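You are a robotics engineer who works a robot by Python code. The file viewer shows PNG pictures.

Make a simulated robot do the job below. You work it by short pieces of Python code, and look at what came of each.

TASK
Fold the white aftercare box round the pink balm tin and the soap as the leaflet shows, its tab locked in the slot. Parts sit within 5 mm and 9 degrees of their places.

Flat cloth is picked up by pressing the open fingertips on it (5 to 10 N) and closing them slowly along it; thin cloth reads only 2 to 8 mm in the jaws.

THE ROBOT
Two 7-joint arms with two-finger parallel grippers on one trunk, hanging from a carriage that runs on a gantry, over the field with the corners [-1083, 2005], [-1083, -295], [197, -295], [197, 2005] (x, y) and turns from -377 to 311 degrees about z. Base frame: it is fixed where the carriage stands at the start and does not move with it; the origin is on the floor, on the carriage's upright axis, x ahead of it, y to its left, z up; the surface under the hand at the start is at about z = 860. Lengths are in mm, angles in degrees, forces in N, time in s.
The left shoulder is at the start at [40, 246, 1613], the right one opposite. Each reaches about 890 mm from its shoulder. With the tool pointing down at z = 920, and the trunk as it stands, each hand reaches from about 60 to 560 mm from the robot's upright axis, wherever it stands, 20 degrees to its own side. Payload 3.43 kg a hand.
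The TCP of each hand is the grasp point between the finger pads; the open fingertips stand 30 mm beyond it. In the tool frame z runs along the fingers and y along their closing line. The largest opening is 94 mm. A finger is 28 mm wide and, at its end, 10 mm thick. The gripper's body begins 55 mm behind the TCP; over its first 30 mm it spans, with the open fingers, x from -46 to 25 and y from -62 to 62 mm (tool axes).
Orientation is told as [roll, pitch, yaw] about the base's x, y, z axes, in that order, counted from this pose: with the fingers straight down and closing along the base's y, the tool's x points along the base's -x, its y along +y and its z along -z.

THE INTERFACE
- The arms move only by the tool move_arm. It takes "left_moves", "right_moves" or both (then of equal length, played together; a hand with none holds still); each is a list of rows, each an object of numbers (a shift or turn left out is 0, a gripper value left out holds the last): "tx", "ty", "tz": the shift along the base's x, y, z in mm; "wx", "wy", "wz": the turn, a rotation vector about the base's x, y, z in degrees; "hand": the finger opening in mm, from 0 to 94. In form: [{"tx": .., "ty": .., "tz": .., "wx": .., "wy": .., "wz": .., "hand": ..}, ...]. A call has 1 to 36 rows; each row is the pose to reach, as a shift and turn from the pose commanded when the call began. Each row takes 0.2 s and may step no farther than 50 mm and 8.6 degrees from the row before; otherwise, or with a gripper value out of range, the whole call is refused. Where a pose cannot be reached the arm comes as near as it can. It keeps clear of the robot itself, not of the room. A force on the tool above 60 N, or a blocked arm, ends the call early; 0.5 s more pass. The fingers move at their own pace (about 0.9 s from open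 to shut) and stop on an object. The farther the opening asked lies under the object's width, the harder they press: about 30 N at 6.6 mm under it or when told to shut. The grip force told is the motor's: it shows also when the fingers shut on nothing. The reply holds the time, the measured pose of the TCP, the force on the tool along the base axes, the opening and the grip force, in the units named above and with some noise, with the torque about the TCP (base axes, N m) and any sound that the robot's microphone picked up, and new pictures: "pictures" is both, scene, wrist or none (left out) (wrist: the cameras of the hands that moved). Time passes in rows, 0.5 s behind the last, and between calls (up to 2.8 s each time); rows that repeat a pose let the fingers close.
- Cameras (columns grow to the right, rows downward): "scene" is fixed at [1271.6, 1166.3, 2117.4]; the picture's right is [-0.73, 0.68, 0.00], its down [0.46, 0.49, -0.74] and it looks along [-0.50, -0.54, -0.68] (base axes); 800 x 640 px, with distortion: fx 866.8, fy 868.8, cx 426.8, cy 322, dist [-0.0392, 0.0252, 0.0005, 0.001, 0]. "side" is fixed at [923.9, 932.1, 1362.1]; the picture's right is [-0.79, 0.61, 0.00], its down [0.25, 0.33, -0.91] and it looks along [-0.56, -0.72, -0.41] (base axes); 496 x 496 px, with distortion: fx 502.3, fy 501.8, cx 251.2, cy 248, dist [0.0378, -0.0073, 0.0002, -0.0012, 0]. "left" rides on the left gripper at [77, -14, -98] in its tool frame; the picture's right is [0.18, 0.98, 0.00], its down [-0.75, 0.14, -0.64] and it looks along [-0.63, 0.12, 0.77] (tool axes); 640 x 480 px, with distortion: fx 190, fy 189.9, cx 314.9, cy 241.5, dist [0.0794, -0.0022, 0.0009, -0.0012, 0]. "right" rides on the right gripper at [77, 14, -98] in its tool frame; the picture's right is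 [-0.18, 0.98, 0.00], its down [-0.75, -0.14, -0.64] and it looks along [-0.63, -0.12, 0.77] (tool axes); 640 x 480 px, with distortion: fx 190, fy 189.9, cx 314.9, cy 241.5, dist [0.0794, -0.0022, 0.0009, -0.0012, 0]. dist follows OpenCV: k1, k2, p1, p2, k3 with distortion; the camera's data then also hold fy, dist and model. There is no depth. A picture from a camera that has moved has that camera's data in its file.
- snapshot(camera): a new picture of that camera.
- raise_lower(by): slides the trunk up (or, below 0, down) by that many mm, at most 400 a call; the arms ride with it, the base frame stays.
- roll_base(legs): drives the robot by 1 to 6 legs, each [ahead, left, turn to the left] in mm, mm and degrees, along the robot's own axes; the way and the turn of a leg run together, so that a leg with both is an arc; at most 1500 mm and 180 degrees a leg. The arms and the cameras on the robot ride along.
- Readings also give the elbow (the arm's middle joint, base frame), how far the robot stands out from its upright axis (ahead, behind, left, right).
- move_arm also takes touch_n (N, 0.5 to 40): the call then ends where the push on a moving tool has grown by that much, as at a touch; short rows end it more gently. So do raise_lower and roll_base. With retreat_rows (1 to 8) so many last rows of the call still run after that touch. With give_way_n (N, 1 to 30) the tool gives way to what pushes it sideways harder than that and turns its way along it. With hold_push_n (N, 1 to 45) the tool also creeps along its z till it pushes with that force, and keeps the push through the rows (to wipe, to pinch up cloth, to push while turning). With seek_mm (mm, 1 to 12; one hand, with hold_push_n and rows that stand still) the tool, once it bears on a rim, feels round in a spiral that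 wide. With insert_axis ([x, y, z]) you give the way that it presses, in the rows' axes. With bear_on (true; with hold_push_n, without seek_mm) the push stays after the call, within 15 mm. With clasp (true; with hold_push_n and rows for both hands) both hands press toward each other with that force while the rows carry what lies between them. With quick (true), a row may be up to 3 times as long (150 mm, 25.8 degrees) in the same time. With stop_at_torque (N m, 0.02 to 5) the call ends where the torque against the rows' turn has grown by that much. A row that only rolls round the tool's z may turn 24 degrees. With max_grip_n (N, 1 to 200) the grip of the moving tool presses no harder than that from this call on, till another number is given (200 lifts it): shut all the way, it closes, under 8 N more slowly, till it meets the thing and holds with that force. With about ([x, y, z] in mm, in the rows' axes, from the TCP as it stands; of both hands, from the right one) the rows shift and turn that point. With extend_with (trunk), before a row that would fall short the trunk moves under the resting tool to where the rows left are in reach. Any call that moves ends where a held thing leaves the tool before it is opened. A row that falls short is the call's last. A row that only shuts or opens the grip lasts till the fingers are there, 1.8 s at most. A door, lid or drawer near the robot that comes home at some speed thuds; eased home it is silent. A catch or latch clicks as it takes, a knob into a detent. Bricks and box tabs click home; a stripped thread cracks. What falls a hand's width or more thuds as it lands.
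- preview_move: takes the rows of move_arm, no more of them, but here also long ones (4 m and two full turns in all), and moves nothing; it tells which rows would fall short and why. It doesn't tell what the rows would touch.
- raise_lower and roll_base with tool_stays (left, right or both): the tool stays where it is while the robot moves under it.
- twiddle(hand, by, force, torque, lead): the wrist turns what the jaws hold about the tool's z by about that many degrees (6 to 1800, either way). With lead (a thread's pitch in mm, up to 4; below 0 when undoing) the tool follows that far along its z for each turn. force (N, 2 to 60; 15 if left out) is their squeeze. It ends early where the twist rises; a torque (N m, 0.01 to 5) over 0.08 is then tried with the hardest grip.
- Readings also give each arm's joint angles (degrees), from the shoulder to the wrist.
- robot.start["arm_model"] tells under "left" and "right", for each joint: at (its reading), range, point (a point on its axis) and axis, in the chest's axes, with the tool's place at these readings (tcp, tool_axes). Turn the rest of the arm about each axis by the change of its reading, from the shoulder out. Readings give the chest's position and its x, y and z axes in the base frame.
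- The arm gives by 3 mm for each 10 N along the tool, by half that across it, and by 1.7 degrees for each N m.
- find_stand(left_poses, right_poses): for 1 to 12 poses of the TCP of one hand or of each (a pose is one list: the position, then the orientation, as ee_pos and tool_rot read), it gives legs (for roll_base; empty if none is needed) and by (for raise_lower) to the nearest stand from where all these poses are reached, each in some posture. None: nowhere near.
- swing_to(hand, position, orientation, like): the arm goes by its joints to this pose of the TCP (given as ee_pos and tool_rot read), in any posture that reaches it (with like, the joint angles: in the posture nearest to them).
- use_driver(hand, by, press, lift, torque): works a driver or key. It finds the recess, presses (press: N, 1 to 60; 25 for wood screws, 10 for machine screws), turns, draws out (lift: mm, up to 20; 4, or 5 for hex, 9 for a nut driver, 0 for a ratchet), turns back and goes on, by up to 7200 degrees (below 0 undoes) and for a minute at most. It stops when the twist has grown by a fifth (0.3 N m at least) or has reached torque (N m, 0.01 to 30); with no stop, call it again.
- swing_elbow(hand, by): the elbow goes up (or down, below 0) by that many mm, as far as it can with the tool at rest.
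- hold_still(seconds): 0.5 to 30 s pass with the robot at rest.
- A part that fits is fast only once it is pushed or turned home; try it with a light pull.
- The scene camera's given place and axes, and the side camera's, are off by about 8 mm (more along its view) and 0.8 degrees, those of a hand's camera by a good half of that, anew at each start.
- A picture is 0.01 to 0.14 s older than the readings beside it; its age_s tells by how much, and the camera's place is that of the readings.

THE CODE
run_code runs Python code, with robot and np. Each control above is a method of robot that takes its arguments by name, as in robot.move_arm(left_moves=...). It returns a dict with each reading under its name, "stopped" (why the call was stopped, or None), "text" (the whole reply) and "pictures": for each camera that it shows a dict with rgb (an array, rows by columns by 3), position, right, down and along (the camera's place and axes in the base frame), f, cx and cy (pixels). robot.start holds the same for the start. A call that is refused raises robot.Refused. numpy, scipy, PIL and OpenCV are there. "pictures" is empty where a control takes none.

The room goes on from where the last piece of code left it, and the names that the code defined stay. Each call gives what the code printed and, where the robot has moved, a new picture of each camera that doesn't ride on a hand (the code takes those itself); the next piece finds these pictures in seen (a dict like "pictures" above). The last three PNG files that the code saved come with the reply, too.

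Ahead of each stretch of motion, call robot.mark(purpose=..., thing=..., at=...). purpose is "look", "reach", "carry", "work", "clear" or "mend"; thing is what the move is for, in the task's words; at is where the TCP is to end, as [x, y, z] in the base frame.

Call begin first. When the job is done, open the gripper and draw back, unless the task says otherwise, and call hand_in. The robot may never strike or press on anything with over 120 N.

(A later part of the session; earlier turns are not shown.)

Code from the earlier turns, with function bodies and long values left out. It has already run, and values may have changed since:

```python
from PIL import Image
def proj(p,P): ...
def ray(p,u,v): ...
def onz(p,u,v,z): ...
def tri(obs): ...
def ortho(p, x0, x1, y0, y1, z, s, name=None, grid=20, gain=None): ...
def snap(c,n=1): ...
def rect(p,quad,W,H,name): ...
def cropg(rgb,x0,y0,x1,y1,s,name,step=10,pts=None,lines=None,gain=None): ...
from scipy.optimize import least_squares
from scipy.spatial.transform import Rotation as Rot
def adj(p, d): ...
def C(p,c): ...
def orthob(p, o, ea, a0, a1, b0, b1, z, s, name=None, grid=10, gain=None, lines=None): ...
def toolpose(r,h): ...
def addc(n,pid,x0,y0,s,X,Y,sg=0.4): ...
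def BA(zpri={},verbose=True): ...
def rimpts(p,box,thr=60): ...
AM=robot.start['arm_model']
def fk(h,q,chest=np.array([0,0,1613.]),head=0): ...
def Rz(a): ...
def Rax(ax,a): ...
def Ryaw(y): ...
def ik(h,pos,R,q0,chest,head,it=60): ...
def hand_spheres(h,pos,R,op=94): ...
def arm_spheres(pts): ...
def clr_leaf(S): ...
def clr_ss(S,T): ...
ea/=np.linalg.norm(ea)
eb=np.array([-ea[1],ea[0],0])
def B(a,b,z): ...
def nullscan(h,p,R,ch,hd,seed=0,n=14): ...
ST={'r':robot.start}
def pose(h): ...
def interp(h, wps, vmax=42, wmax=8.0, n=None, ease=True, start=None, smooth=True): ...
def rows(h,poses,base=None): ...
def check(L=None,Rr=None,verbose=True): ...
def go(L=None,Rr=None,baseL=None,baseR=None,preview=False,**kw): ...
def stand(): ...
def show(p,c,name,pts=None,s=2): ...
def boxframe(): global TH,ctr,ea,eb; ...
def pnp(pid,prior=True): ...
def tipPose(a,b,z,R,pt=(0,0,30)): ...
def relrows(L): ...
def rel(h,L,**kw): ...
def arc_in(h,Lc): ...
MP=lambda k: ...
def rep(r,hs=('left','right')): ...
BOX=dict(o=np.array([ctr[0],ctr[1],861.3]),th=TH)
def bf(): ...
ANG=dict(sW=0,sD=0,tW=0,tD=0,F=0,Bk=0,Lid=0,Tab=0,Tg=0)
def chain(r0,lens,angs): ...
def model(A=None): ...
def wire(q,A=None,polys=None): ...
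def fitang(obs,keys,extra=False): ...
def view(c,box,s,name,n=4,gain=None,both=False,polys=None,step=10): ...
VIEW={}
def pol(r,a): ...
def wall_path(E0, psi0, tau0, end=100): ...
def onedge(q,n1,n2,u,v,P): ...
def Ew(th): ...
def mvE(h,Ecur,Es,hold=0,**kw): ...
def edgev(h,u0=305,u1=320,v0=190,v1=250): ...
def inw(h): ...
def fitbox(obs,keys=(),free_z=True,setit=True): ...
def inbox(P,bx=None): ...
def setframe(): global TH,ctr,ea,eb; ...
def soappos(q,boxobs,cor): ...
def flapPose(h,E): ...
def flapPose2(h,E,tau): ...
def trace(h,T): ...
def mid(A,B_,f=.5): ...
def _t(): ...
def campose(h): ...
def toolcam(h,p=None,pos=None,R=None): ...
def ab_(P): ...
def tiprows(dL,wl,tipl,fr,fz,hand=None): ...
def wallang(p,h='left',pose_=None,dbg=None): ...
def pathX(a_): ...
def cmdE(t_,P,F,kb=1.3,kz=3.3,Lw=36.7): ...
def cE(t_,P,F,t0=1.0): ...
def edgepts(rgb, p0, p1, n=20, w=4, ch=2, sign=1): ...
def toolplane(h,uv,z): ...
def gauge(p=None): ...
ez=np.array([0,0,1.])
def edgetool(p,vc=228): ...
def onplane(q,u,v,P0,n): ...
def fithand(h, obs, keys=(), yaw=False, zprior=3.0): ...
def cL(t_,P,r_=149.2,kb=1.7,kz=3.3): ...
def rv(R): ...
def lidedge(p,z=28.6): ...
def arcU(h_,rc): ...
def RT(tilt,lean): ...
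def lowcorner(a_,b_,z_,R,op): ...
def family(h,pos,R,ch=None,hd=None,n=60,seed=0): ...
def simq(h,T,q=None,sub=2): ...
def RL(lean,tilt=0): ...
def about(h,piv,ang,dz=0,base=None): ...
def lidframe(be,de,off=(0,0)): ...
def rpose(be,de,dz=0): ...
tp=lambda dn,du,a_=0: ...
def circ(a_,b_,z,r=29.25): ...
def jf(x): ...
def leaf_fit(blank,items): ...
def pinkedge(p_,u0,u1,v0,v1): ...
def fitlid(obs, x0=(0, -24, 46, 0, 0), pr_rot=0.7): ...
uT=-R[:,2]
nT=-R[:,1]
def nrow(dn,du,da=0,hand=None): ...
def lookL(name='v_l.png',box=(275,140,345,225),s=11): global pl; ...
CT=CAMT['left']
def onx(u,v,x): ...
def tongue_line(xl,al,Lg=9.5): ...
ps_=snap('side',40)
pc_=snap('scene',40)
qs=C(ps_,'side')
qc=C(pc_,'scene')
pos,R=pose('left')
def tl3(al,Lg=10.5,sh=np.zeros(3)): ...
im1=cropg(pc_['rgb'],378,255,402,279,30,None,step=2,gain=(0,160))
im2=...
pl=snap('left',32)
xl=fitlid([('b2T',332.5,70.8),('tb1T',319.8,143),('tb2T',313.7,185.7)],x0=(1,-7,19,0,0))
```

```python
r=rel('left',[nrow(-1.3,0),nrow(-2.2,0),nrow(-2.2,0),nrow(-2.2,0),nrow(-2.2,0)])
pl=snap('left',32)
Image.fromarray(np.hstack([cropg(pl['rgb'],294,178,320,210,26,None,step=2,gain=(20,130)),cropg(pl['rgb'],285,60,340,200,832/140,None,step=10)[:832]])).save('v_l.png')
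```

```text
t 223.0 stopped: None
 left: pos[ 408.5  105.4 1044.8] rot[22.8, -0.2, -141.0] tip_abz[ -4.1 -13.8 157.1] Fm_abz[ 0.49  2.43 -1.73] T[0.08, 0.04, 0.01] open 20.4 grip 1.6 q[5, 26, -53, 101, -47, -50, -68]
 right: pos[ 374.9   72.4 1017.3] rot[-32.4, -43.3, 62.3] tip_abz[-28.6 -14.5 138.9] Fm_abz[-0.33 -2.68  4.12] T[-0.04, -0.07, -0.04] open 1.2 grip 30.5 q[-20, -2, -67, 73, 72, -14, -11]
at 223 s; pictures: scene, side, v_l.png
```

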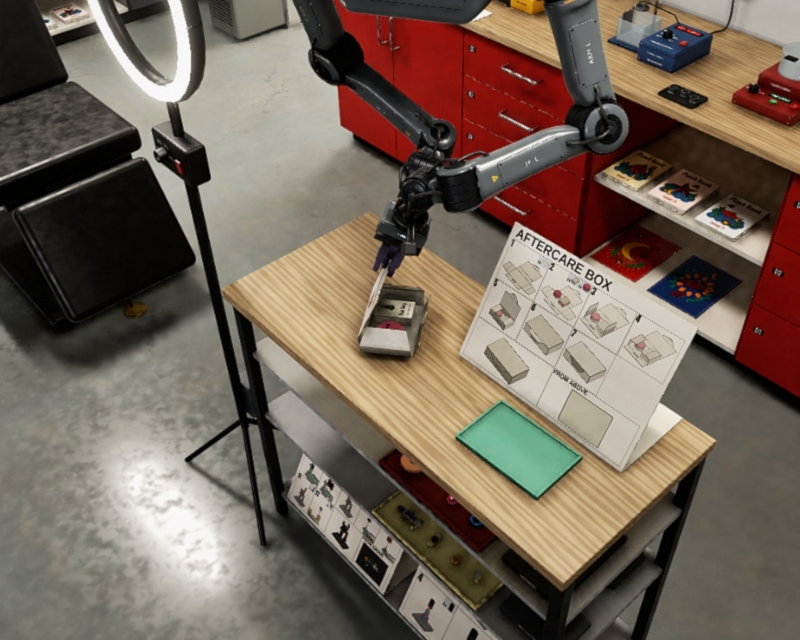

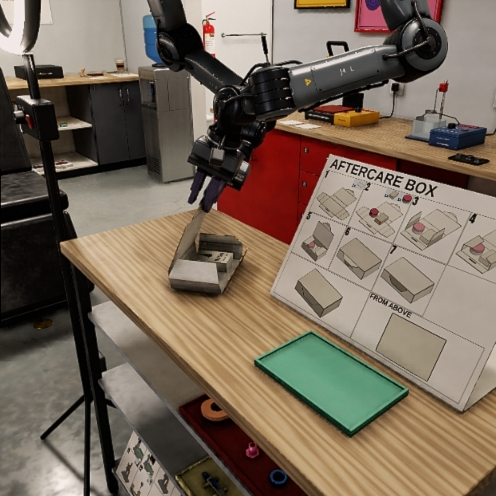

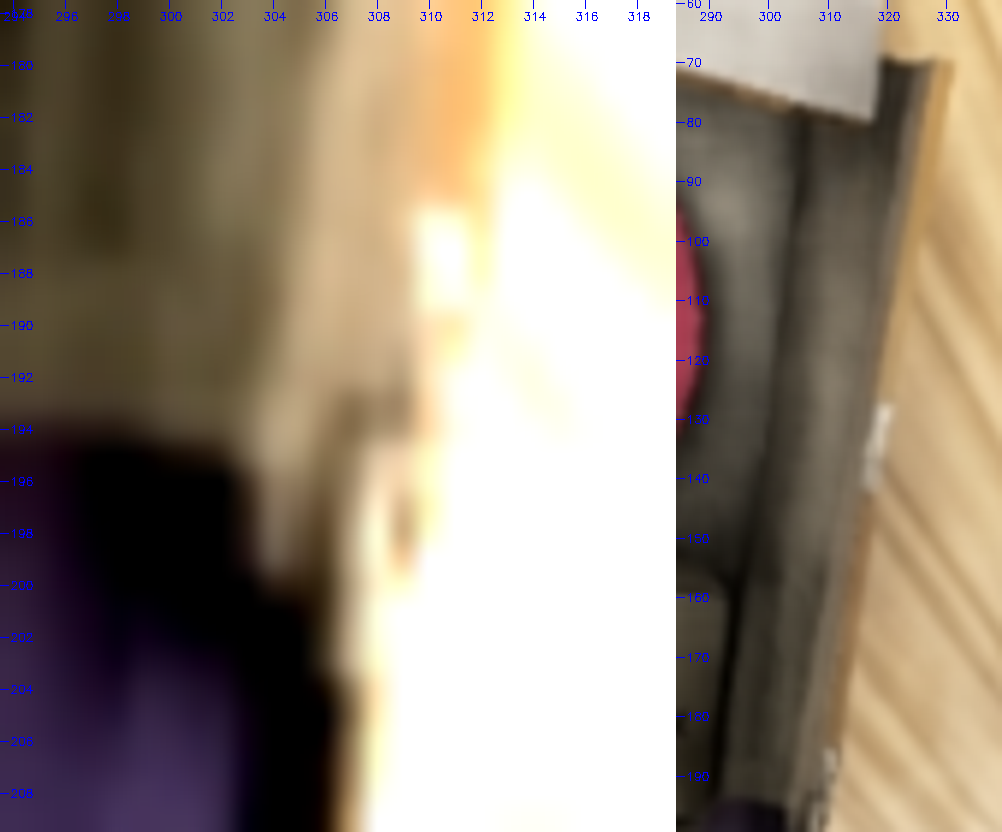

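```python
r=rel('left',[nrow(2.8,0.4),nrow(4.8,1.3),nrow(6.3,2.4),nrow(7.5,3.7),nrow(8.5,5.2),nrow(9.3,6.6),nrow(10.1,7.7),nrow(13.2,9.2)])
pl=snap('left',32)
Image.fromarray(np.hstack([cropg(pl['rgb'],298,174,334,214,21,None,step=2,gain=(20,150)),cropg(pl['rgb'],295,60,355,200,6,None,step=10)[:840]])).save('v_l.png')
ps2=snap('side',40); pc2=snap('scene',40)
Image.fromarray(np.hstack([cropg(p_['rgb'],194,192,216,214,32,None,step=2,gain=(10,130)) for p_ in(ps_,ps2)])).save('v_side.png')
Image.fromarray(np.hstack([cropg(p_['rgb'],378,255,402,279,30,None,step=2,gain=(0,160)) for p_ in(pc_,pc2)])).save('v_scene.png')
```

```text
t 225.0 stopped: None
 left: pos[ 400.2  116.5 1050.2] rot[22.9, -0.4, -141.0] tip_abz[ -3.6   0.  162.6] F_abz[-0.28  0.61  0.  ] T[-0.02, -0.02, 0.0] open 20.0 grip 0.1 q[5, 28, -52, 103, -48, -48, -67]
 right: pos[ 372.2   73.7 1016.4] rot[-32.4, -43.3, 62.3] tip_abz[-29.8 -11.8 138. ] F_abz[-0.9  -0.95  2.8 ] T[-0.09, -0.03, -0.1] open 1.2 grip 30.4 q[-20, -2, -67, 73, 72, -14, -11]
at 225 s; pictures: scene, side, v_l.png, v_side.png, v_scene.png
```

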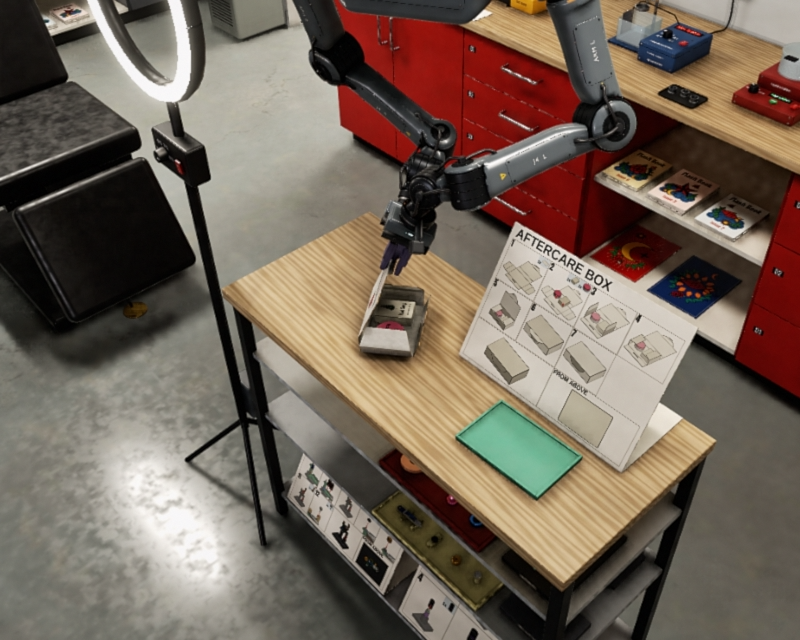

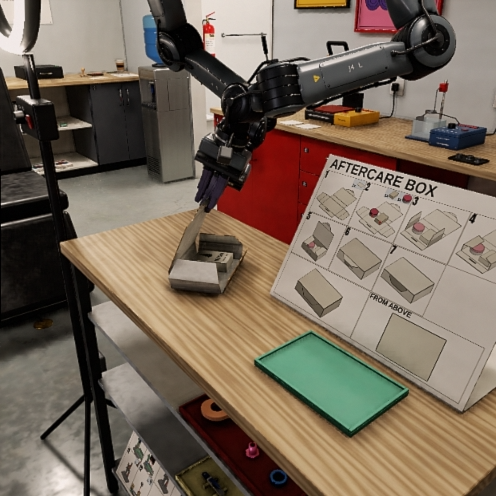

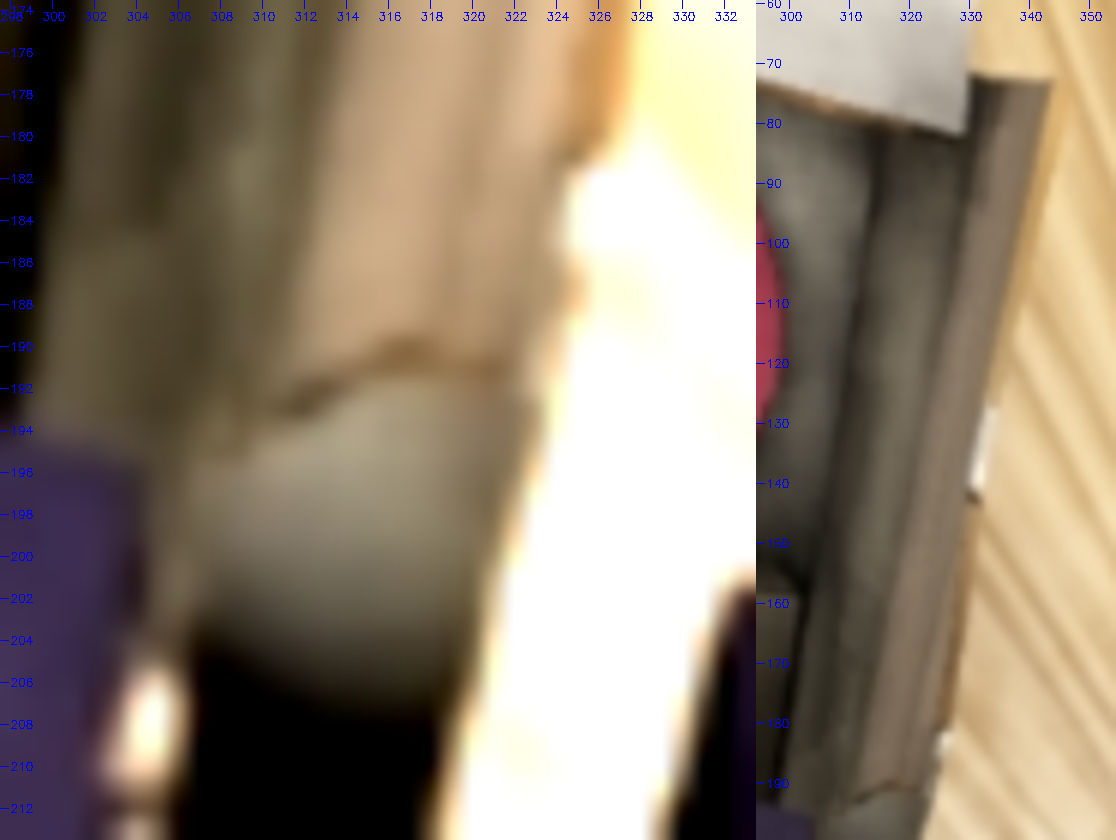

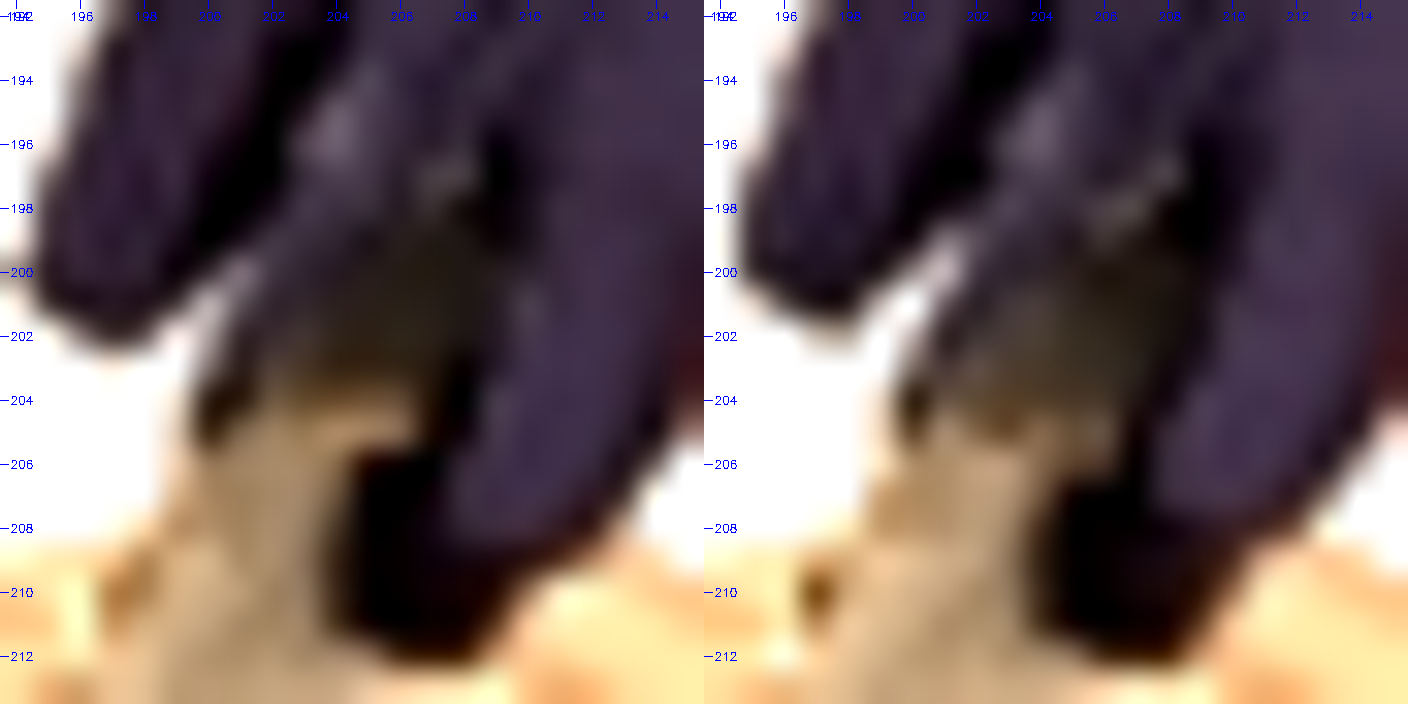

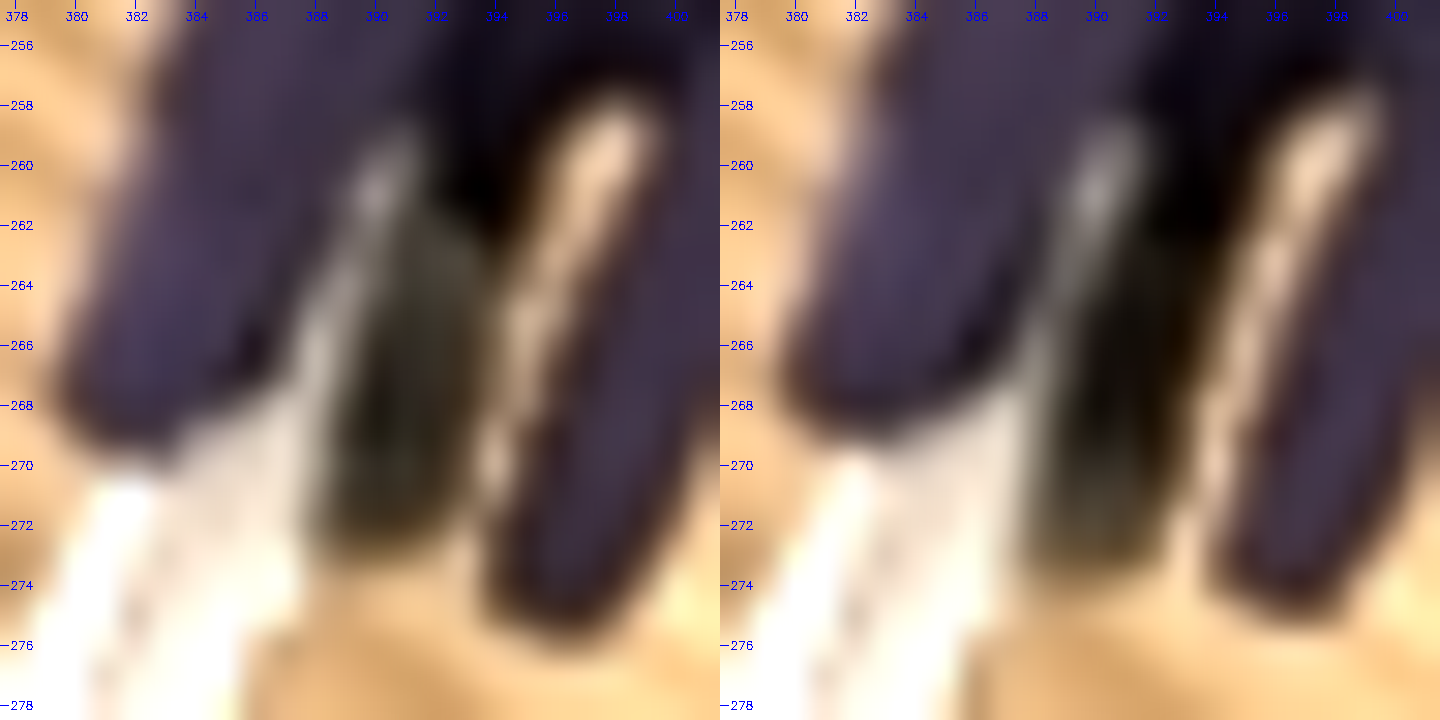

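```python
pR,RR=pose('right'); pL,RLc=pose('left'); B0,D0=90,23
def lidpt(be,de,r_,a_,out=1.3):
    h,l=lidframe(be,de); l=np.radians(l); d=-np.cos(l)*eb+np.sin(l)*ez; n=-np.sin(l)*eb-np.cos(l)*ez
    return h+r_*d+out*n+a_*ea
def Lpose(be,de,op=54,lean=20,r_=78,a_=67,out=1.3):
    R=RL(lean); return (lidpt(be,de,r_,a_,out)-R@np.array([0,op/2,30.]),R,op)
def Rtab(g,tilt=30,lean=20,r_=20,a_=-12,zh=41):
    R=RT(tilt,lean); g=np.radians(g); P=B(a_,56.2+r_*np.cos(g)+1.3*np.sin(g),zh-r_*np.sin(g)+1.3*np.cos(g)); return (P-R@np.array([12,-9,29.]),R,0)
def evalstand(ch2,hd2,verbose=False):
    ch,hd=stand(); q={h:np.array(ST['r'][h+'_joint angles']) for h in('left','right')}
    for f in(.25,.5,.75,1):
        for h in q: q[h],e,_=ik(h,*pose(h),q[h],ch+(ch2-ch)*f,hd+(hd2-hd)*f,25)
    seq=[(Lpose(90,28,out=25),rpose(90,28)),(Lpose(90,35,out=15),rpose(90,35)),(Lpose(90,42),rpose(90,42)),(Lpose(90,55),(rpose(90,42)[0]-40*ea+20*ez,RT(44,35))),(Lpose(90,70),(tipPose(-60,70,100,RT(37,27)),RT(37,27))),(Lpose(90,88,op=35),Rtab(0)),(Lpose(90,88,op=35),Rtab(45)),(Lpose(90,88,op=35),Rtab(90))]
    mm={'left':99,'right':99}; me=0; cl=[1e9]*3
    for l,r_ in seq:
        S={}
        for h,x_ in(('left',l),('right',r_)):
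            q[h],e,pts=ik(h,x_[0],x_[1],q[h],ch2,hd2,40); me=max(me,e); rg=np.array(AM[h]['range']); mm[h]=min(mm[h],np.minimum(q[h]-rg[:,0],rg[:,1]-q[h]).min())
            S[h]=np.vstack([arm_spheres(pts),hand_spheres(h,x_[0],x_[1],x_[2] if len(x_)>2 else 2)])
        c=[clr_leaf(S['left']),clr_leaf(S['right']),clr_ss(S['left'],S['right'])]; cl=np.minimum(cl,c)
        if verbose: print(q['left'].round(),q['right'].round(),np.round(c))
    return round(me,1),{k:round(v) for k,v in mm.items()},np.round(cl)
ch,hd=stand(); print(ch,hd)
for dy in(0,60,120,180):
    for dh in(-15,0,15,30):
        for dz in(0,-50):
            print(dy,dh,dz,evalstand(ch+[0,dy,dz],hd+dh))
```

```text
[ 187.2  -37.8 1619.6] 30.55792599353368
0 -15 0 (np.float64(35.3), {'left': 44, 'right': 0}, array([47., 49., 25.]))
0 -15 -50 (np.float64(1.5), {'left': 34, 'right': 0}, array([30., 49., 25.]))
0 0 0 (np.float64(52.6), {'left': 37, 'right': 0}, array([33., 49., 25.]))
0 0 -50 (np.float64(0.1), {'left': 26, 'right': 0}, array([13., 49., 25.]))
0 15 0 (np.float64(53.8), {'left': 31, 'right': 0}, array([32., 49., 25.]))
0 15 -50 (np.float64(0.1), {'left': 23, 'right': 0}, array([ 9., 49., 25.]))
0 30 0 (np.float64(61.1), {'left': 18, 'right': 0}, array([48., 49., 25.]))
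0 30 -50 (np.float64(32.2), {'left': 20, 'right': 0}, array([19., 49., 25.]))
60 -15 0 (np.float64(0.1), {'left': 49, 'right': 1}, array([45., 49., 25.]))
60 -15 -50 (np.float64(0.1), {'left': 38, 'right': 4}, array([24., 49., 25.]))
60 0 0 (np.float64(0.1), {'left': 38, 'right': 2}, array([32., 49., 25.]))
60 0 -50 (np.float64(0.1), {'left': 31, 'right': 0}, array([ 9., 49., 25.]))
60 15 0 (np.float64(0.1), {'left': 28, 'right': 0}, array([28., 49., 25.]))
60 15 -50 (np.float64(0.1), {'left': 28, 'right': 0}, array([ 5., 49., 25.]))
60 30 0 (np.float64(3.8), {'left': 17, 'right': 0}, array([35., 49., 25.]))
60 30 -50 (np.float64(0.1), {'left': 18, 'right': 0}, array([ 9., 49., 25.]))
120 -15 0 (np.float64(0.1), {'left': 42, 'right': 7}, array([44., 49., 25.]))
120 -15 -50 (np.float64(0.1), {'left': 43, 'right': 4}, array([21., 49., 25.]))
120 0 0 (np.float64(0.1), {'left': 33, 'right': 2}, array([32., 49., 25.]))
120 0 -50 (np.float64(0.1), {'left': 34, 'right': 1}, array([ 7., 49., 25.]))
120 15 0 (np.float64(0.1), {'left': 24, 'right': 0}, array([28., 49., 25.]))
120 15 -50 (np.float64(0.1), {'left': 25, 'right': 0}, array([ 3., 49., 25.]))
120 30 0 (np.float64(0.1), {'left': 14, 'right': 0}, array([30., 49., 25.]))
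120 30 -50 (np.float64(0.1), {'left': 15, 'right': 0}, array([ 6., 49., 25.]))
180 -15 0 (np.float64(0.1), {'left': 36, 'right': 8}, array([45., 49., 25.]))
180 -15 -50 (np.float64(0.1), {'left': 37, 'right': 5}, array([22., 49., 25.]))
180 0 0 (np.float64(0.1), {'left': 28, 'right': 2}, array([34., 49., 25.]))
180 0 -50 (np.float64(0.1), {'left': 29, 'right': 1}, array([ 9., 49., 25.]))
180 15 0 (np.float64(0.1), {'left': 19, 'right': 0}, array([30., 49., 25.]))
180 15 -50 (np.float64(0.1), {'left': 20, 'right': 0}, array([ 3., 49., 25.]))
180 30 0 (np.float64(0.1), {'left': 11, 'right': 0}, array([30., 49., 25.]))
180 30 -50 (np.float64(0.1), {'left': 12, 'right': 0}, array([ 4., 49., 25.]))
at 225 s; pictures: none, as the robot has not moved
```

```python
for dx,dy,dh,dz in((0,150,-15,0),(0,170,-30,0),(0,250,-30,0),(-60,200,-30,0),(0,250,-45,0),(-80,260,-45,-40)):
    print((dx,dy,dh,dz),evalstand(ch+[dx,dy,dz],hd+dh,True))
```

```text
[  5.  16. -58.  89. -25. -54. -72.] [-23.  18. -73.  86.  68. -10. -13.] [ 80. 149.  65.]
[  4.  19. -59.  90. -24. -53. -72.] [-23.  12. -73.  77.  73.  -7. -17.] [ 75. 136.  66.]
[  3.  21. -60.  89. -23. -50. -73.] [-23.   5. -72.  66.  76.  -2. -19.] [ 66. 126.  65.]
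[  3.  22. -60.  88. -21. -48. -74.] [-28.  12. -74.  80.  76.  -7. -20.] [ 59. 150.  87.]
[  3.  22. -61.  85. -19. -45. -75.] [-26.   4. -72.  73.  71. -15. -15.] [ 51. 105.  74.]
[  4.  20. -62.  79. -17. -42. -77.] [-19.  -3. -66.  62.  58. -23.  -8.] [44. 49. 30.]
[  4.  20. -62.  79. -17. -42. -77.] [-18.  -4. -65.  58.  56. -22.  -5.] [44. 54. 31.]
[  4.  20. -62.  79. -17. -42. -77.] [-17.  -3. -64.  58.  55. -22.  -4.] [44. 63. 25.]
(0, 150, -15, 0) (np.float64(0.1), {'left': 39, 'right': 8}, array([44., 49., 25.]))
[ -1.  22. -55.  95. -16. -55. -68.] [-18.  24. -77.  90.  57. -11. -16.] [100. 149.  65.]
[ -2.  24. -56.  96. -14. -53. -68.] [-19.  18. -78.  82.  63.  -7. -21.] [ 96. 136.  66.]
[ -3.  26. -57.  95. -12. -50. -69.] [-19.  12. -78.  72.  68.  -2. -24.] [ 88. 126.  65.]
[ -4.  27. -58.  93. -10. -48. -69.] [-23.  20. -79.  86.  67.  -9. -24.] [ 81. 150.  87.]
[ -4.  27. -59.  90.  -9. -45. -70.] [-24.  12. -76.  79.  63. -15. -21.] [ 65. 105.  74.]
[ -3.  25. -60.  85.  -8. -42. -71.] [-18.   1. -70.  65.  52. -23. -14.] [59. 49. 30.]
[ -3.  25. -60.  85.  -8. -42. -71.] [-17.   0. -69.  62.  50. -22. -11.] [59. 54. 31.]
[ -3.  25. -60.  85.  -8. -42. -71.] [-16.   1. -69.  62.  48. -22. -10.] [59. 63. 25.]
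(0, 170, -30, 0) (np.float64(0.1), {'left': 45, 'right': 16}, array([59., 49., 25.]))
[  3.  12. -62.  87.  -8. -58. -70.] [-19.  35. -75.  95.  55. -10. -10.] [101. 149.  65.]
[  2.  14. -63.  88.  -7. -57. -70.] [-20.  30. -76.  88.  61.  -6. -16.] [ 96. 136.  66.]
[  1.  16. -64.  88.  -5. -54. -70.] [-21.  24. -76.  80.  66.  -2. -20.] [ 88. 126.  65.]
[  1.  17. -65.  87.  -4. -52. -71.] [-25.  31. -77.  92.  65.  -7. -19.] [ 81. 150.  87.]
[  1.  17. -66.  84.  -3. -49. -71.] [-25.  24. -75.  87.  61. -15. -16.] [ 65. 105.  74.]
[  1.  15. -66.  78.  -3. -46. -71.] [-19.  14. -70.  77.  49. -25. -10.] [59. 49. 30.]
[  1.  15. -66.  78.  -3. -46. -71.] [-18.  13. -70.  73.  47. -24.  -8.] [59. 54. 31.]
[  1.  15. -66.  78.  -3. -46. -71.] [-17.  14. -69.  73.  46. -23.  -6.] [59. 63. 25.]
(0, 250, -30, 0) (np.float64(0.1), {'left': 35, 'right': 18}, array([59., 49., 25.]))
[  6.  15. -53.  85. -22. -55. -66.] [-14.  28. -73.  92.  51. -15. -13.] [ 90. 149.  65.]
[  5.  17. -53.  87. -21. -54. -66.] [-14.  23. -74.  86.  57. -11. -19.] [ 84. 136.  66.]
[  4.  19. -54.  86. -19. -51. -67.] [-15.  17. -75.  77.  63.  -7. -23.] [ 76. 126.  65.]
[  3.  20. -55.  85. -17. -49. -67.] [-19.  25. -75.  90.  62. -13. -23.] [ 68. 150.  87.]
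[  3.  20. -56.  82. -15. -46. -68.] [-19.  17. -74.  85.  58. -21. -20.] [ 60. 105.  74.]
[  4.  18. -58.  77. -14. -43. -70.] [-13.   6. -68.  70.  46. -28. -12.] [55. 49. 30.]
[  4.  18. -58.  77. -14. -43. -70.] [-12.   5. -67.  67.  44. -27. -10.] [55. 54. 31.]
[  4.  18. -58.  77. -14. -43. -70.] [-11.   6. -66.  66.  42. -26.  -8.] [55. 63. 25.]
(-60, 200, -30, 0) (np.float64(0.1), {'left': 38, 'right': 21}, array([55., 49., 25.]))
[ -3.  19. -57.  94.  -0. -58. -66.] [-11.  36. -78.  96.  42. -11. -13.] [131. 149.  65.]
[ -4.  21. -59.  95.   1. -57. -66.] [-13.  32. -80.  90.  49.  -7. -20.] [118. 136.  66.]
[ -5.  23. -60.  94.   3. -54. -66.] [-14.  27. -81.  83.  55.  -2. -25.] [ 96. 126.  65.]
[ -5.  23. -61.  93.   4. -51. -66.] [-17.  35. -80.  95.  54.  -9. -23.] [ 81. 150.  87.]
[ -6.  23. -61.  89.   5. -48. -66.] [-18.  27. -79.  90.  51. -17. -21.] [ 65. 105.  74.]
[ -5.  21. -62.  84.   5. -45. -66.] [-14.  15. -75.  77.  41. -26. -15.] [59. 49. 30.]
[ -5.  21. -62.  84.   5. -45. -66.] [-13.  14. -75.  73.  39. -24. -13.] [59. 54. 31.]
[ -5.  21. -62.  84.   5. -45. -66.] [-12.  15. -74.  72.  37. -24. -11.] [59. 63. 25.]
(0, 250, -45, 0) (np.float64(0.1), {'left': 42, 'right': 29}, array([59., 49., 25.]))
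[  3.  16. -45.  94. -20. -63. -59.] [ -5.  38. -73. 103.  34. -20. -13.] [ 71. 149.  65.]
[  1.  18. -47.  95. -18. -61. -58.] [ -7.  34. -75.  98.  42. -16. -21.] [ 71. 136.  66.]
[  0.  21. -48.  95. -16. -59. -59.] [ -8.  29. -77.  93.  49. -12. -28.] [ 73. 126.  65.]
[ -1.  22. -50.  94. -14. -57. -59.] [-11.  37. -76. 104.  47. -19. -25.] [ 70. 150.  87.]
[ -1.  23. -52.  92. -11. -54. -60.] [-12.  29. -76.  99.  46. -27. -24.] [ 64. 105.  74.]
[  1.  21. -53.  87. -10. -51. -61.] [ -8.  16. -72.  85.  36. -36. -16.] [59. 49. 30.]
[  1.  21. -53.  87. -10. -51. -61.] [ -7.  16. -71.  82.  34. -34. -15.] [59. 54. 31.]
[  1.  21. -53.  87. -10. -51. -61.] [ -6.  16. -70.  81.  32. -33. -13.] [59. 63. 25.]
(-80, 260, -45, -40) (np.float64(0.1), {'left': 39, 'right': 35}, array([59., 49., 25.]))
at 225 s; pictures: none, as the robot has not moved
```

```python
pos,R=pose('left'); R20=RL(20)
W=[(pos+13*uT+1*ea,R,None),(tipPose(32,3,182,RL(21.5)),RL(21.5),54),(tipPose(67,3,172,R20),R20,54)]
L=interp('left',W,vmax=22)
for x_ in L: print((inbox(x_[0]+30*x_[1][:,2])+[0,0,1.3]).round(1),x_[2])
check(L,None)
print(evalstand(np.array([165,150,ch[2]]),0.))
print(ST['r']['robot x, y, heading'])
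```

```text
[ -3.3   4.1 172.8] None
[  8.8   6.  179.4] 54.0
[ 30.1   3.1 182. ] 54.0
[ 47.7   2.7 179.8] 54.0
[ 60.9   2.8 175.1] 54.0
[ 67.   3. 172.] 54.0
rows 6 clear leafL/leafR/arms [ 90. 160.  21.] ikerr 0.0 margin 12 q {'left': [13.0, 24.0, -48.0, 95.0, -61.0, -48.0, -61.0], 'right': [-20.0, -2.0, -67.0, 73.0, 72.0, -14.0, -11.0]}
(np.float64(0.1), {'left': 42, 'right': 19}, array([59., 49., 25.]))
[191.6, -42.3, 30.6]
at 225 s; pictures: none, as the robot has not moved
```

```python
robot.mark(purpose='reach',thing='lid of the aftercare box',at=[float(v) for v in L[-1][0]])
r=go(L,None); rep(r)
before={h:pose(h) for h in('left','right')}
r=robot.roll_base(legs=[[28.7,189.4,-30.5]],tool_stays='both'); rep(r); print(r['text'][-600:])
for h in before: print(h,np.round([(pose(h)[0]-before[h][0])@v for v in(ea,eb,ez)],1),rv(pose(h)[1]@before[h][1].T).round(1))
view('side',(150,130,290,310),5.5,'v_side.png',n=6)
```

```text
t 226.8 stopped: None
 left: pos[ 452.9  161.9 1059. ] rot[20.3, 0.2, -141.0] tip_abz[ 66.2   3.3 170.9] F_abz[-0.63 -0.14 -0.4 ] T[-0.04, -0.03, 0.04] open 54.0 grip 0.1 q[13, 24, -49, 96, -59, -48, -62]
["left joints allow a turn about the tool's z of: [170.0, -170.0]"]
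t 226.8 stopped: None
 left: pos[ 452.9  161.9 1059. ] rot[20.3, 0.2, -141.0] tip_abz[ 66.2   3.3 170.9] F_abz[-0.63 -0.14 -0.4 ] T[-0.04, -0.03, 0.04] open 54.0 grip 0.1 q[13, 24, -49, 96, -59, -48, -62]
 right: pos[ 372.1   73.8 1016.5] rot[-32.4, -43.3, 62.3] tip_abz[-29.9 -11.7 138.1] F_abz[ 1.15 -0.16  3.1 ] T[-0.05, -0.07, -0.03] open 1.2 grip 30.2 q[-20, -2, -67, 73, 72, -14, -11]
t 231.7 stopped: None
 left: pos[ 452.8  165.5 1058. ] rot[19.9, 0.1, -140.5] tip_abz[ 68.4   6.4 169.8] F_abz[-0.18  0.41  0.1 ] T[0.0, -0.01, -0.04] open 54.0 grip 0.1 q[3, 25, -54, 105, -30, -62, -52]
 right: pos[ 372.8   75.1 1016.6] rot[-32.7, -43.3, 62.8] tip_abz[-28.4 -11.1 138.2] F_abz[-1.    0.04  4.2 ] T[-0.11, -0.1, 0.03] open 1.2 grip 30.4 q[-17, 30, -73, 96, 49, -15, -11]
4, 104.6, -29.6, -62.2, -52.5]
left_elbow: [235.0, 515.1, 1302.6]
right_ee_pos: [372.8, 75.1, 1016.6]
right_tool_rot: [-32.7, -43.3, 62.8]
right_ft_force: [-0.8, -0.6, 4.2]
right_ft_torque: [-0.11, -0.1, 0.03]
right_opening: 1.2
right_finger_force: 30.4
right_joint angles: [-16.9, 29.9, -72.8, 95.5, 49.0, -14.6, -10.7]
right_elbow: [126.9, -240.9, 1319.4]
trunk travel left (down, up): [-774.0, 7.0]
robot x, y, heading: [165.3, 153.5, 0.4]
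stands out: [339.0, 106.0, 441.0, 466.0]
chest position: [165.0, 150.1, 1620.0]
chest axes: [[1.0, 0.0083, 0.0], [-0.0083, 1.0, -0.0001], [0.0, 0.0001, 1.0]]
left [ 2.2  2.9 -1. ] [0.2 0.3 0.5]
right [1.4 0.6 0.1] [-0.1 -0.2  0.3]
at 232 s; pictures: scene, side, v_side.png
```

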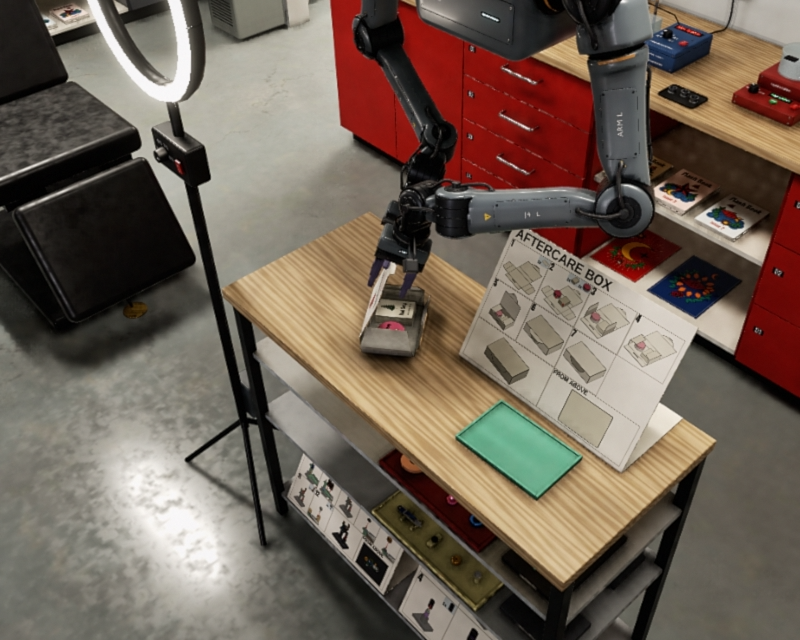

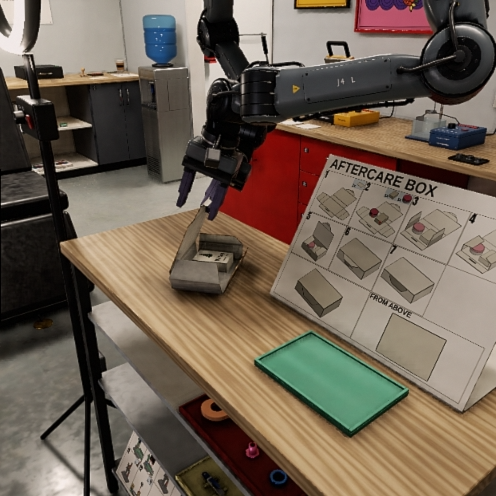

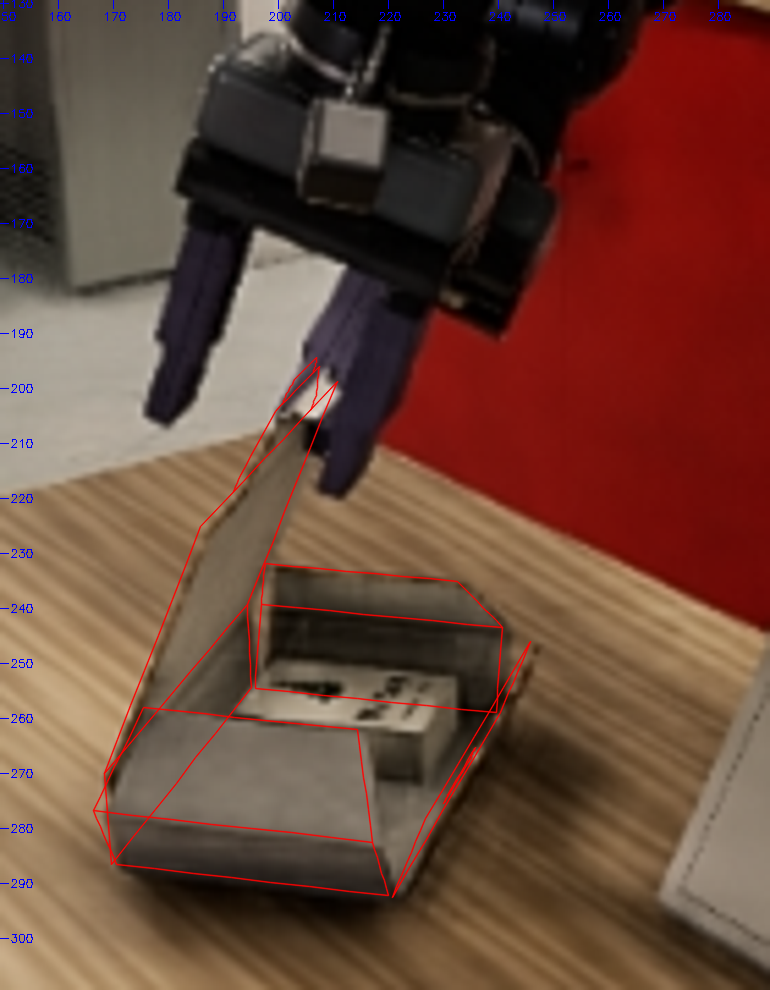

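```python
pl=snap('left',12); pr=snap('right',12)
Image.fromarray(cropg(pl['rgb'],170,100,370,290,6,None,step=10)).save('v_l.png')
Image.fromarray(cropg(pr['rgb'],280,40,480,210,6,None,step=10)).save('v_r.png')
view('scene',(350,270,440,365),10,'v_scene.png',n=12,step=5)
```

```text
at 232 s; pictures: v_l.png, v_r.png, v_scene.png
```

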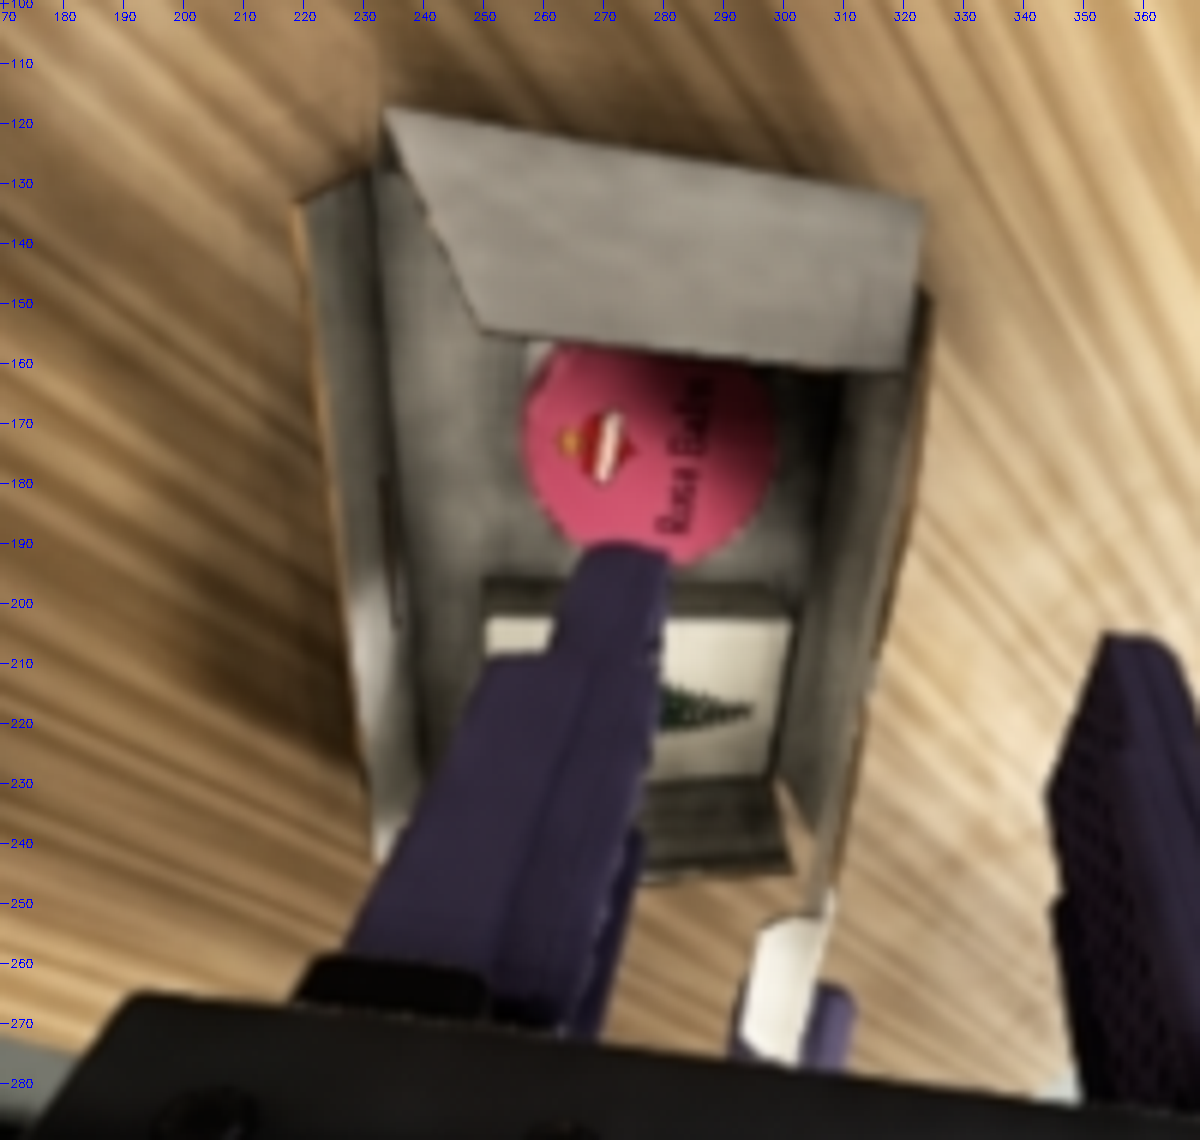

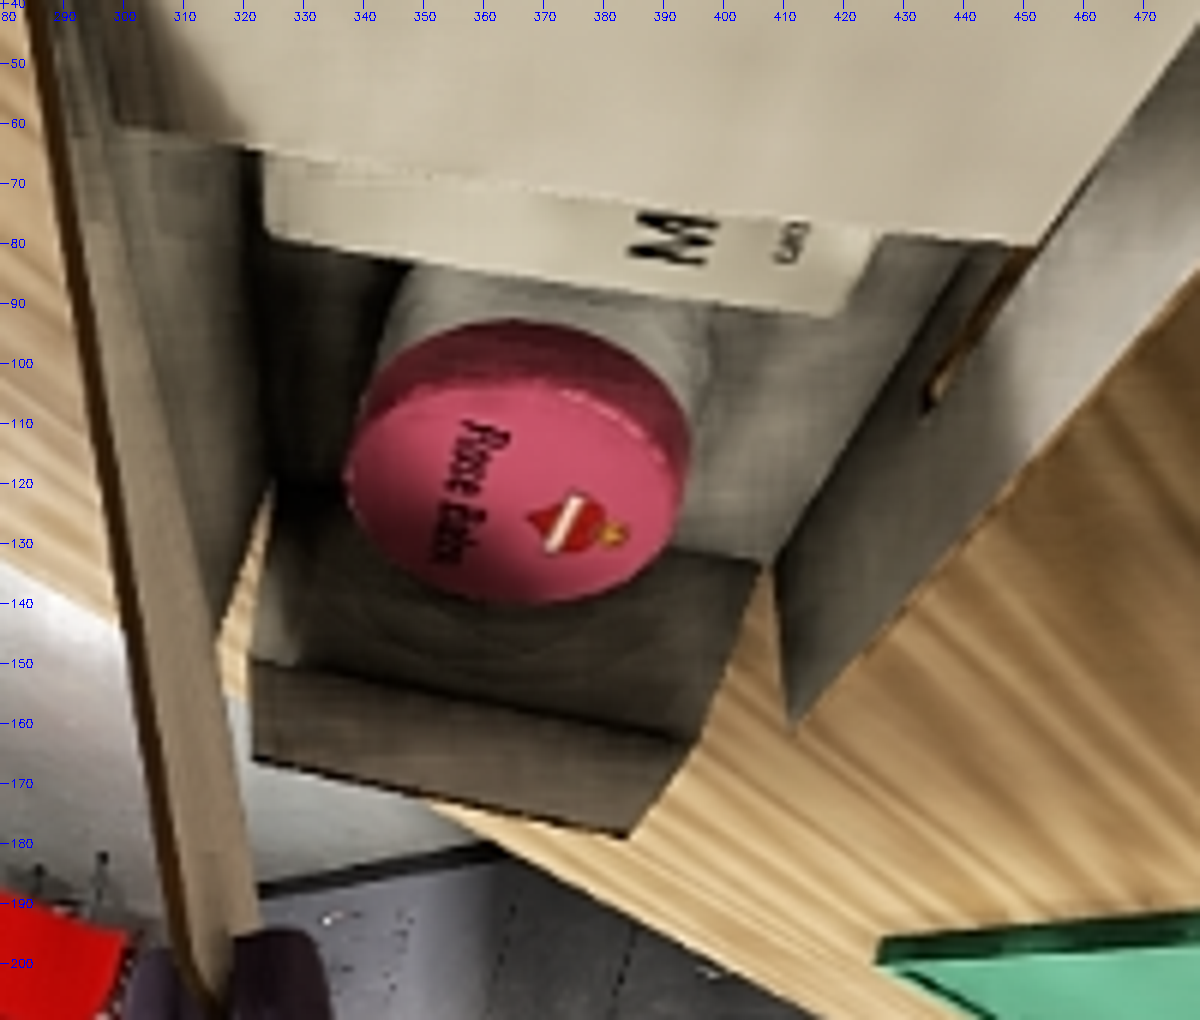

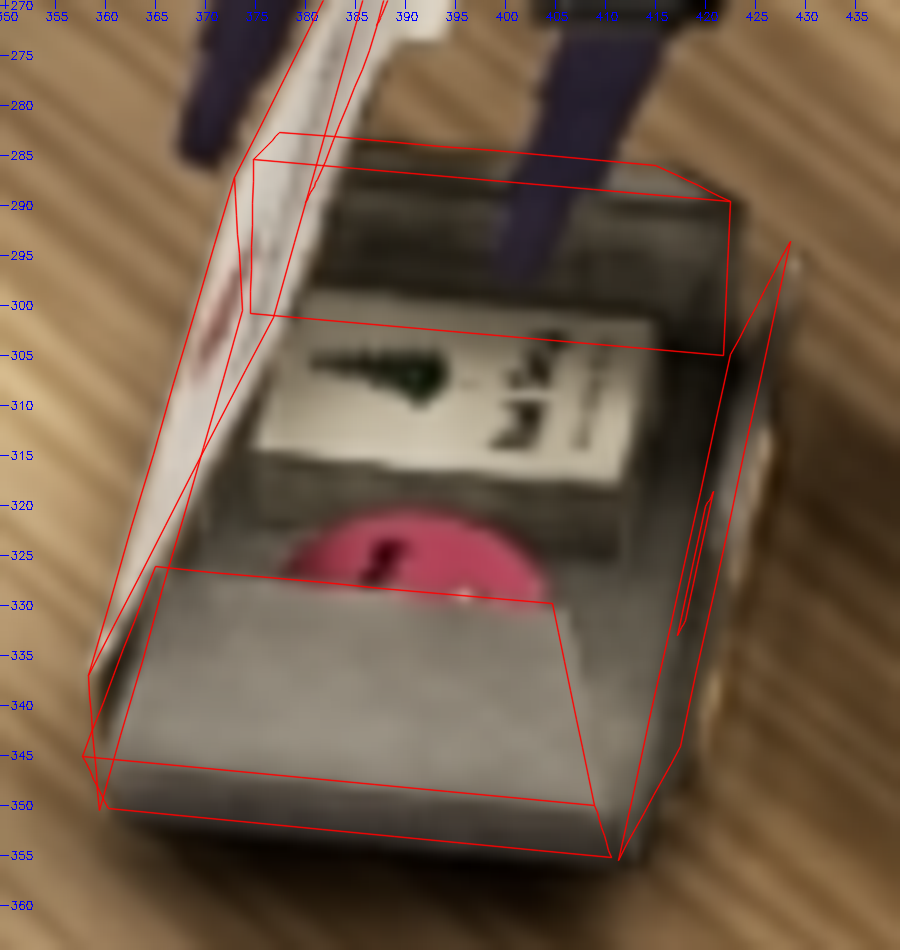

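```python
OFF={}
def jointfit(O,keys,setit=True,prior=None):
    BOX0=dict(o=BOX['o'].copy(),th=BOX['th']); nk=len(keys); cams=list(O); A0=np.array([ANG[k] for k in keys],float)
    def f(x):
        BOX['o']=BOX0['o']+x[nk]*ea+x[nk+1]*eb; BOX['th']=BOX0['th']+x[nk+2]
        P=model(dict(zip(keys,x[:nk]))); P['slmT']=(P['slloT']+P['slhiT'])/2; P['slmS']=(P['slloS']+P['slhiS'])/2; res=[]
        for i,c in enumerate(cams):
            d=x[nk+3+6*i:nk+6+6*i]; w_=x[nk+6+6*i:nk+9+6*i]
            if c in('left','right'):
                pos,R=pose(c); q=toolcam(c,None,pos+d[0]*ea+d[1]*eb+d[2]*ez,Rot.from_rotvec(np.radians(w_)).as_matrix()@R); sg=3; w=0.7
            else: q=dict(VIEW[c]); q['position']=q['position']+d[0]*ea+d[1]*eb+d[2]*ez; sg=0.6; w=0.5
            res+=[(proj(q,P[n])-[u,v])/w for n,u,v in O[c]]+[d/sg,w_/0.6]
        res.append((x[:nk]-A0)/np.array([(prior or {}).get(k,20) for k in keys]))
        return np.concatenate(res)
    s=least_squares(f,np.r_[A0,np.zeros(3+6*len(cams))]); f(s.x); sd=np.sqrt(np.diag(np.linalg.inv(s.jac.T@s.jac)))
    print({k:(round(v,1),round(e,1)) for k,v,e in zip(keys,s.x[:nk].tolist(),sd.tolist())},'box',s.x[nk:nk+3].round(1),sd[nk:nk+3].round(1))
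    for i,c in enumerate(cams):
        if c in('left','right'): OFF[c]=s.x[nk+3+6*i:nk+9+6*i].copy(); print(c,'offset',OFF[c].round(1))
    print('res',s.fun.round(1)[np.abs(s.fun)>1.8],'rms',np.sqrt((s.fun**2).mean()).round(2))
    ANG.update(dict(zip(keys,s.x[:nk].tolist())))
    if setit: setframe()
    else: BOX.update(BOX0)
O={'left':[('t1F',233.6,117.8),('t1B',323,133.3),('t2F',250,154.5),('t2B',320,161.7),('f1T',218.7,133.7),('f0T',231,127.5),('f1S',232.3,243),('b1T',323.7,148.7),('s1B',301.5,244)],
'right':[('t0B',325.2,119.5),('t0F',406.3,133.7),('t1B',321.2,149.3),('t1F',395.3,163.3),('t2B',321.5,166),('t2F',383.7,179),('f1T',411.5,161),('f0T',408.5,134),('b1T',315.5,147),('s2F',452.3,80.5),('s2B',298,60.5),('slmT',433.7,107),('b2S',310.5,201)],
'scene':[('t2F',406,330.4),('t1F',410.3,350.5),('s1F',424,289.7),('s2F',416.3,285.8),('f1S',429.8,295)],
'side':[('t1F',218.6,283.5),('t2F',215.7,262.3),('s1F',242.2,243.7),('s2F',234,235.5),('t1B',167.7,277.5),('b2T',187,225.3)]}
jointfit(O,['sW','sD','tW','tD','F','Bk','Lid'])
P=model()
for n in('t2B','s2B','b1T','b2T'): print(n,(inbox(P[n])+[0,0,1.3]).round(1))
rep(ST['r']);
```

```text
{'sW': (66.4, 1.0), 'sD': (62.5, 1.5), 'tW': (61.7, 0.8), 'tD': (65.4, 1.2), 'F': (67.3, 0.8), 'Bk': (88.8, 1.1), 'Lid': (24.4, 1.5)} box [1.8 3.1 0. ] [1.  0.6 0.2]
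left offset [ 2.   1.2  4.4 -0.2 -0.1 -0.1]
right offset [-1.6  1.2  1.2  0.3 -0.2  0.2]
res [] rms 0.54
t2B [ 72.3 -41.   64.9]
s2B [-68.6 -41.   65.4]
b1T [ 80.  -55.6  39.8]
b2T [ 80.  -11.9 141.8]
t 231.7 stopped: None
 left: pos[ 452.8  165.5 1058. ] rot[19.9, 0.1, -140.5] tip_abz[ 66.6   3.3 169.8] F_abz[-0.18  0.41  0.1 ] T[0.0, -0.01, -0.04] open 54.0 grip 0.1 q[3, 25, -54, 105, -30, -62, -52]
 right: pos[ 372.8   75.1 1016.6] rot[-32.7, -43.3, 62.8] tip_abz[-30.2 -14.1 138.2] F_abz[-1.    0.04  4.2 ] T[-0.11, -0.1, 0.03] open 1.2 grip 30.4 q[-17, 30, -73, 96, 49, -15, -11]
at 232 s; pictures: none, as the robot has not moved
```

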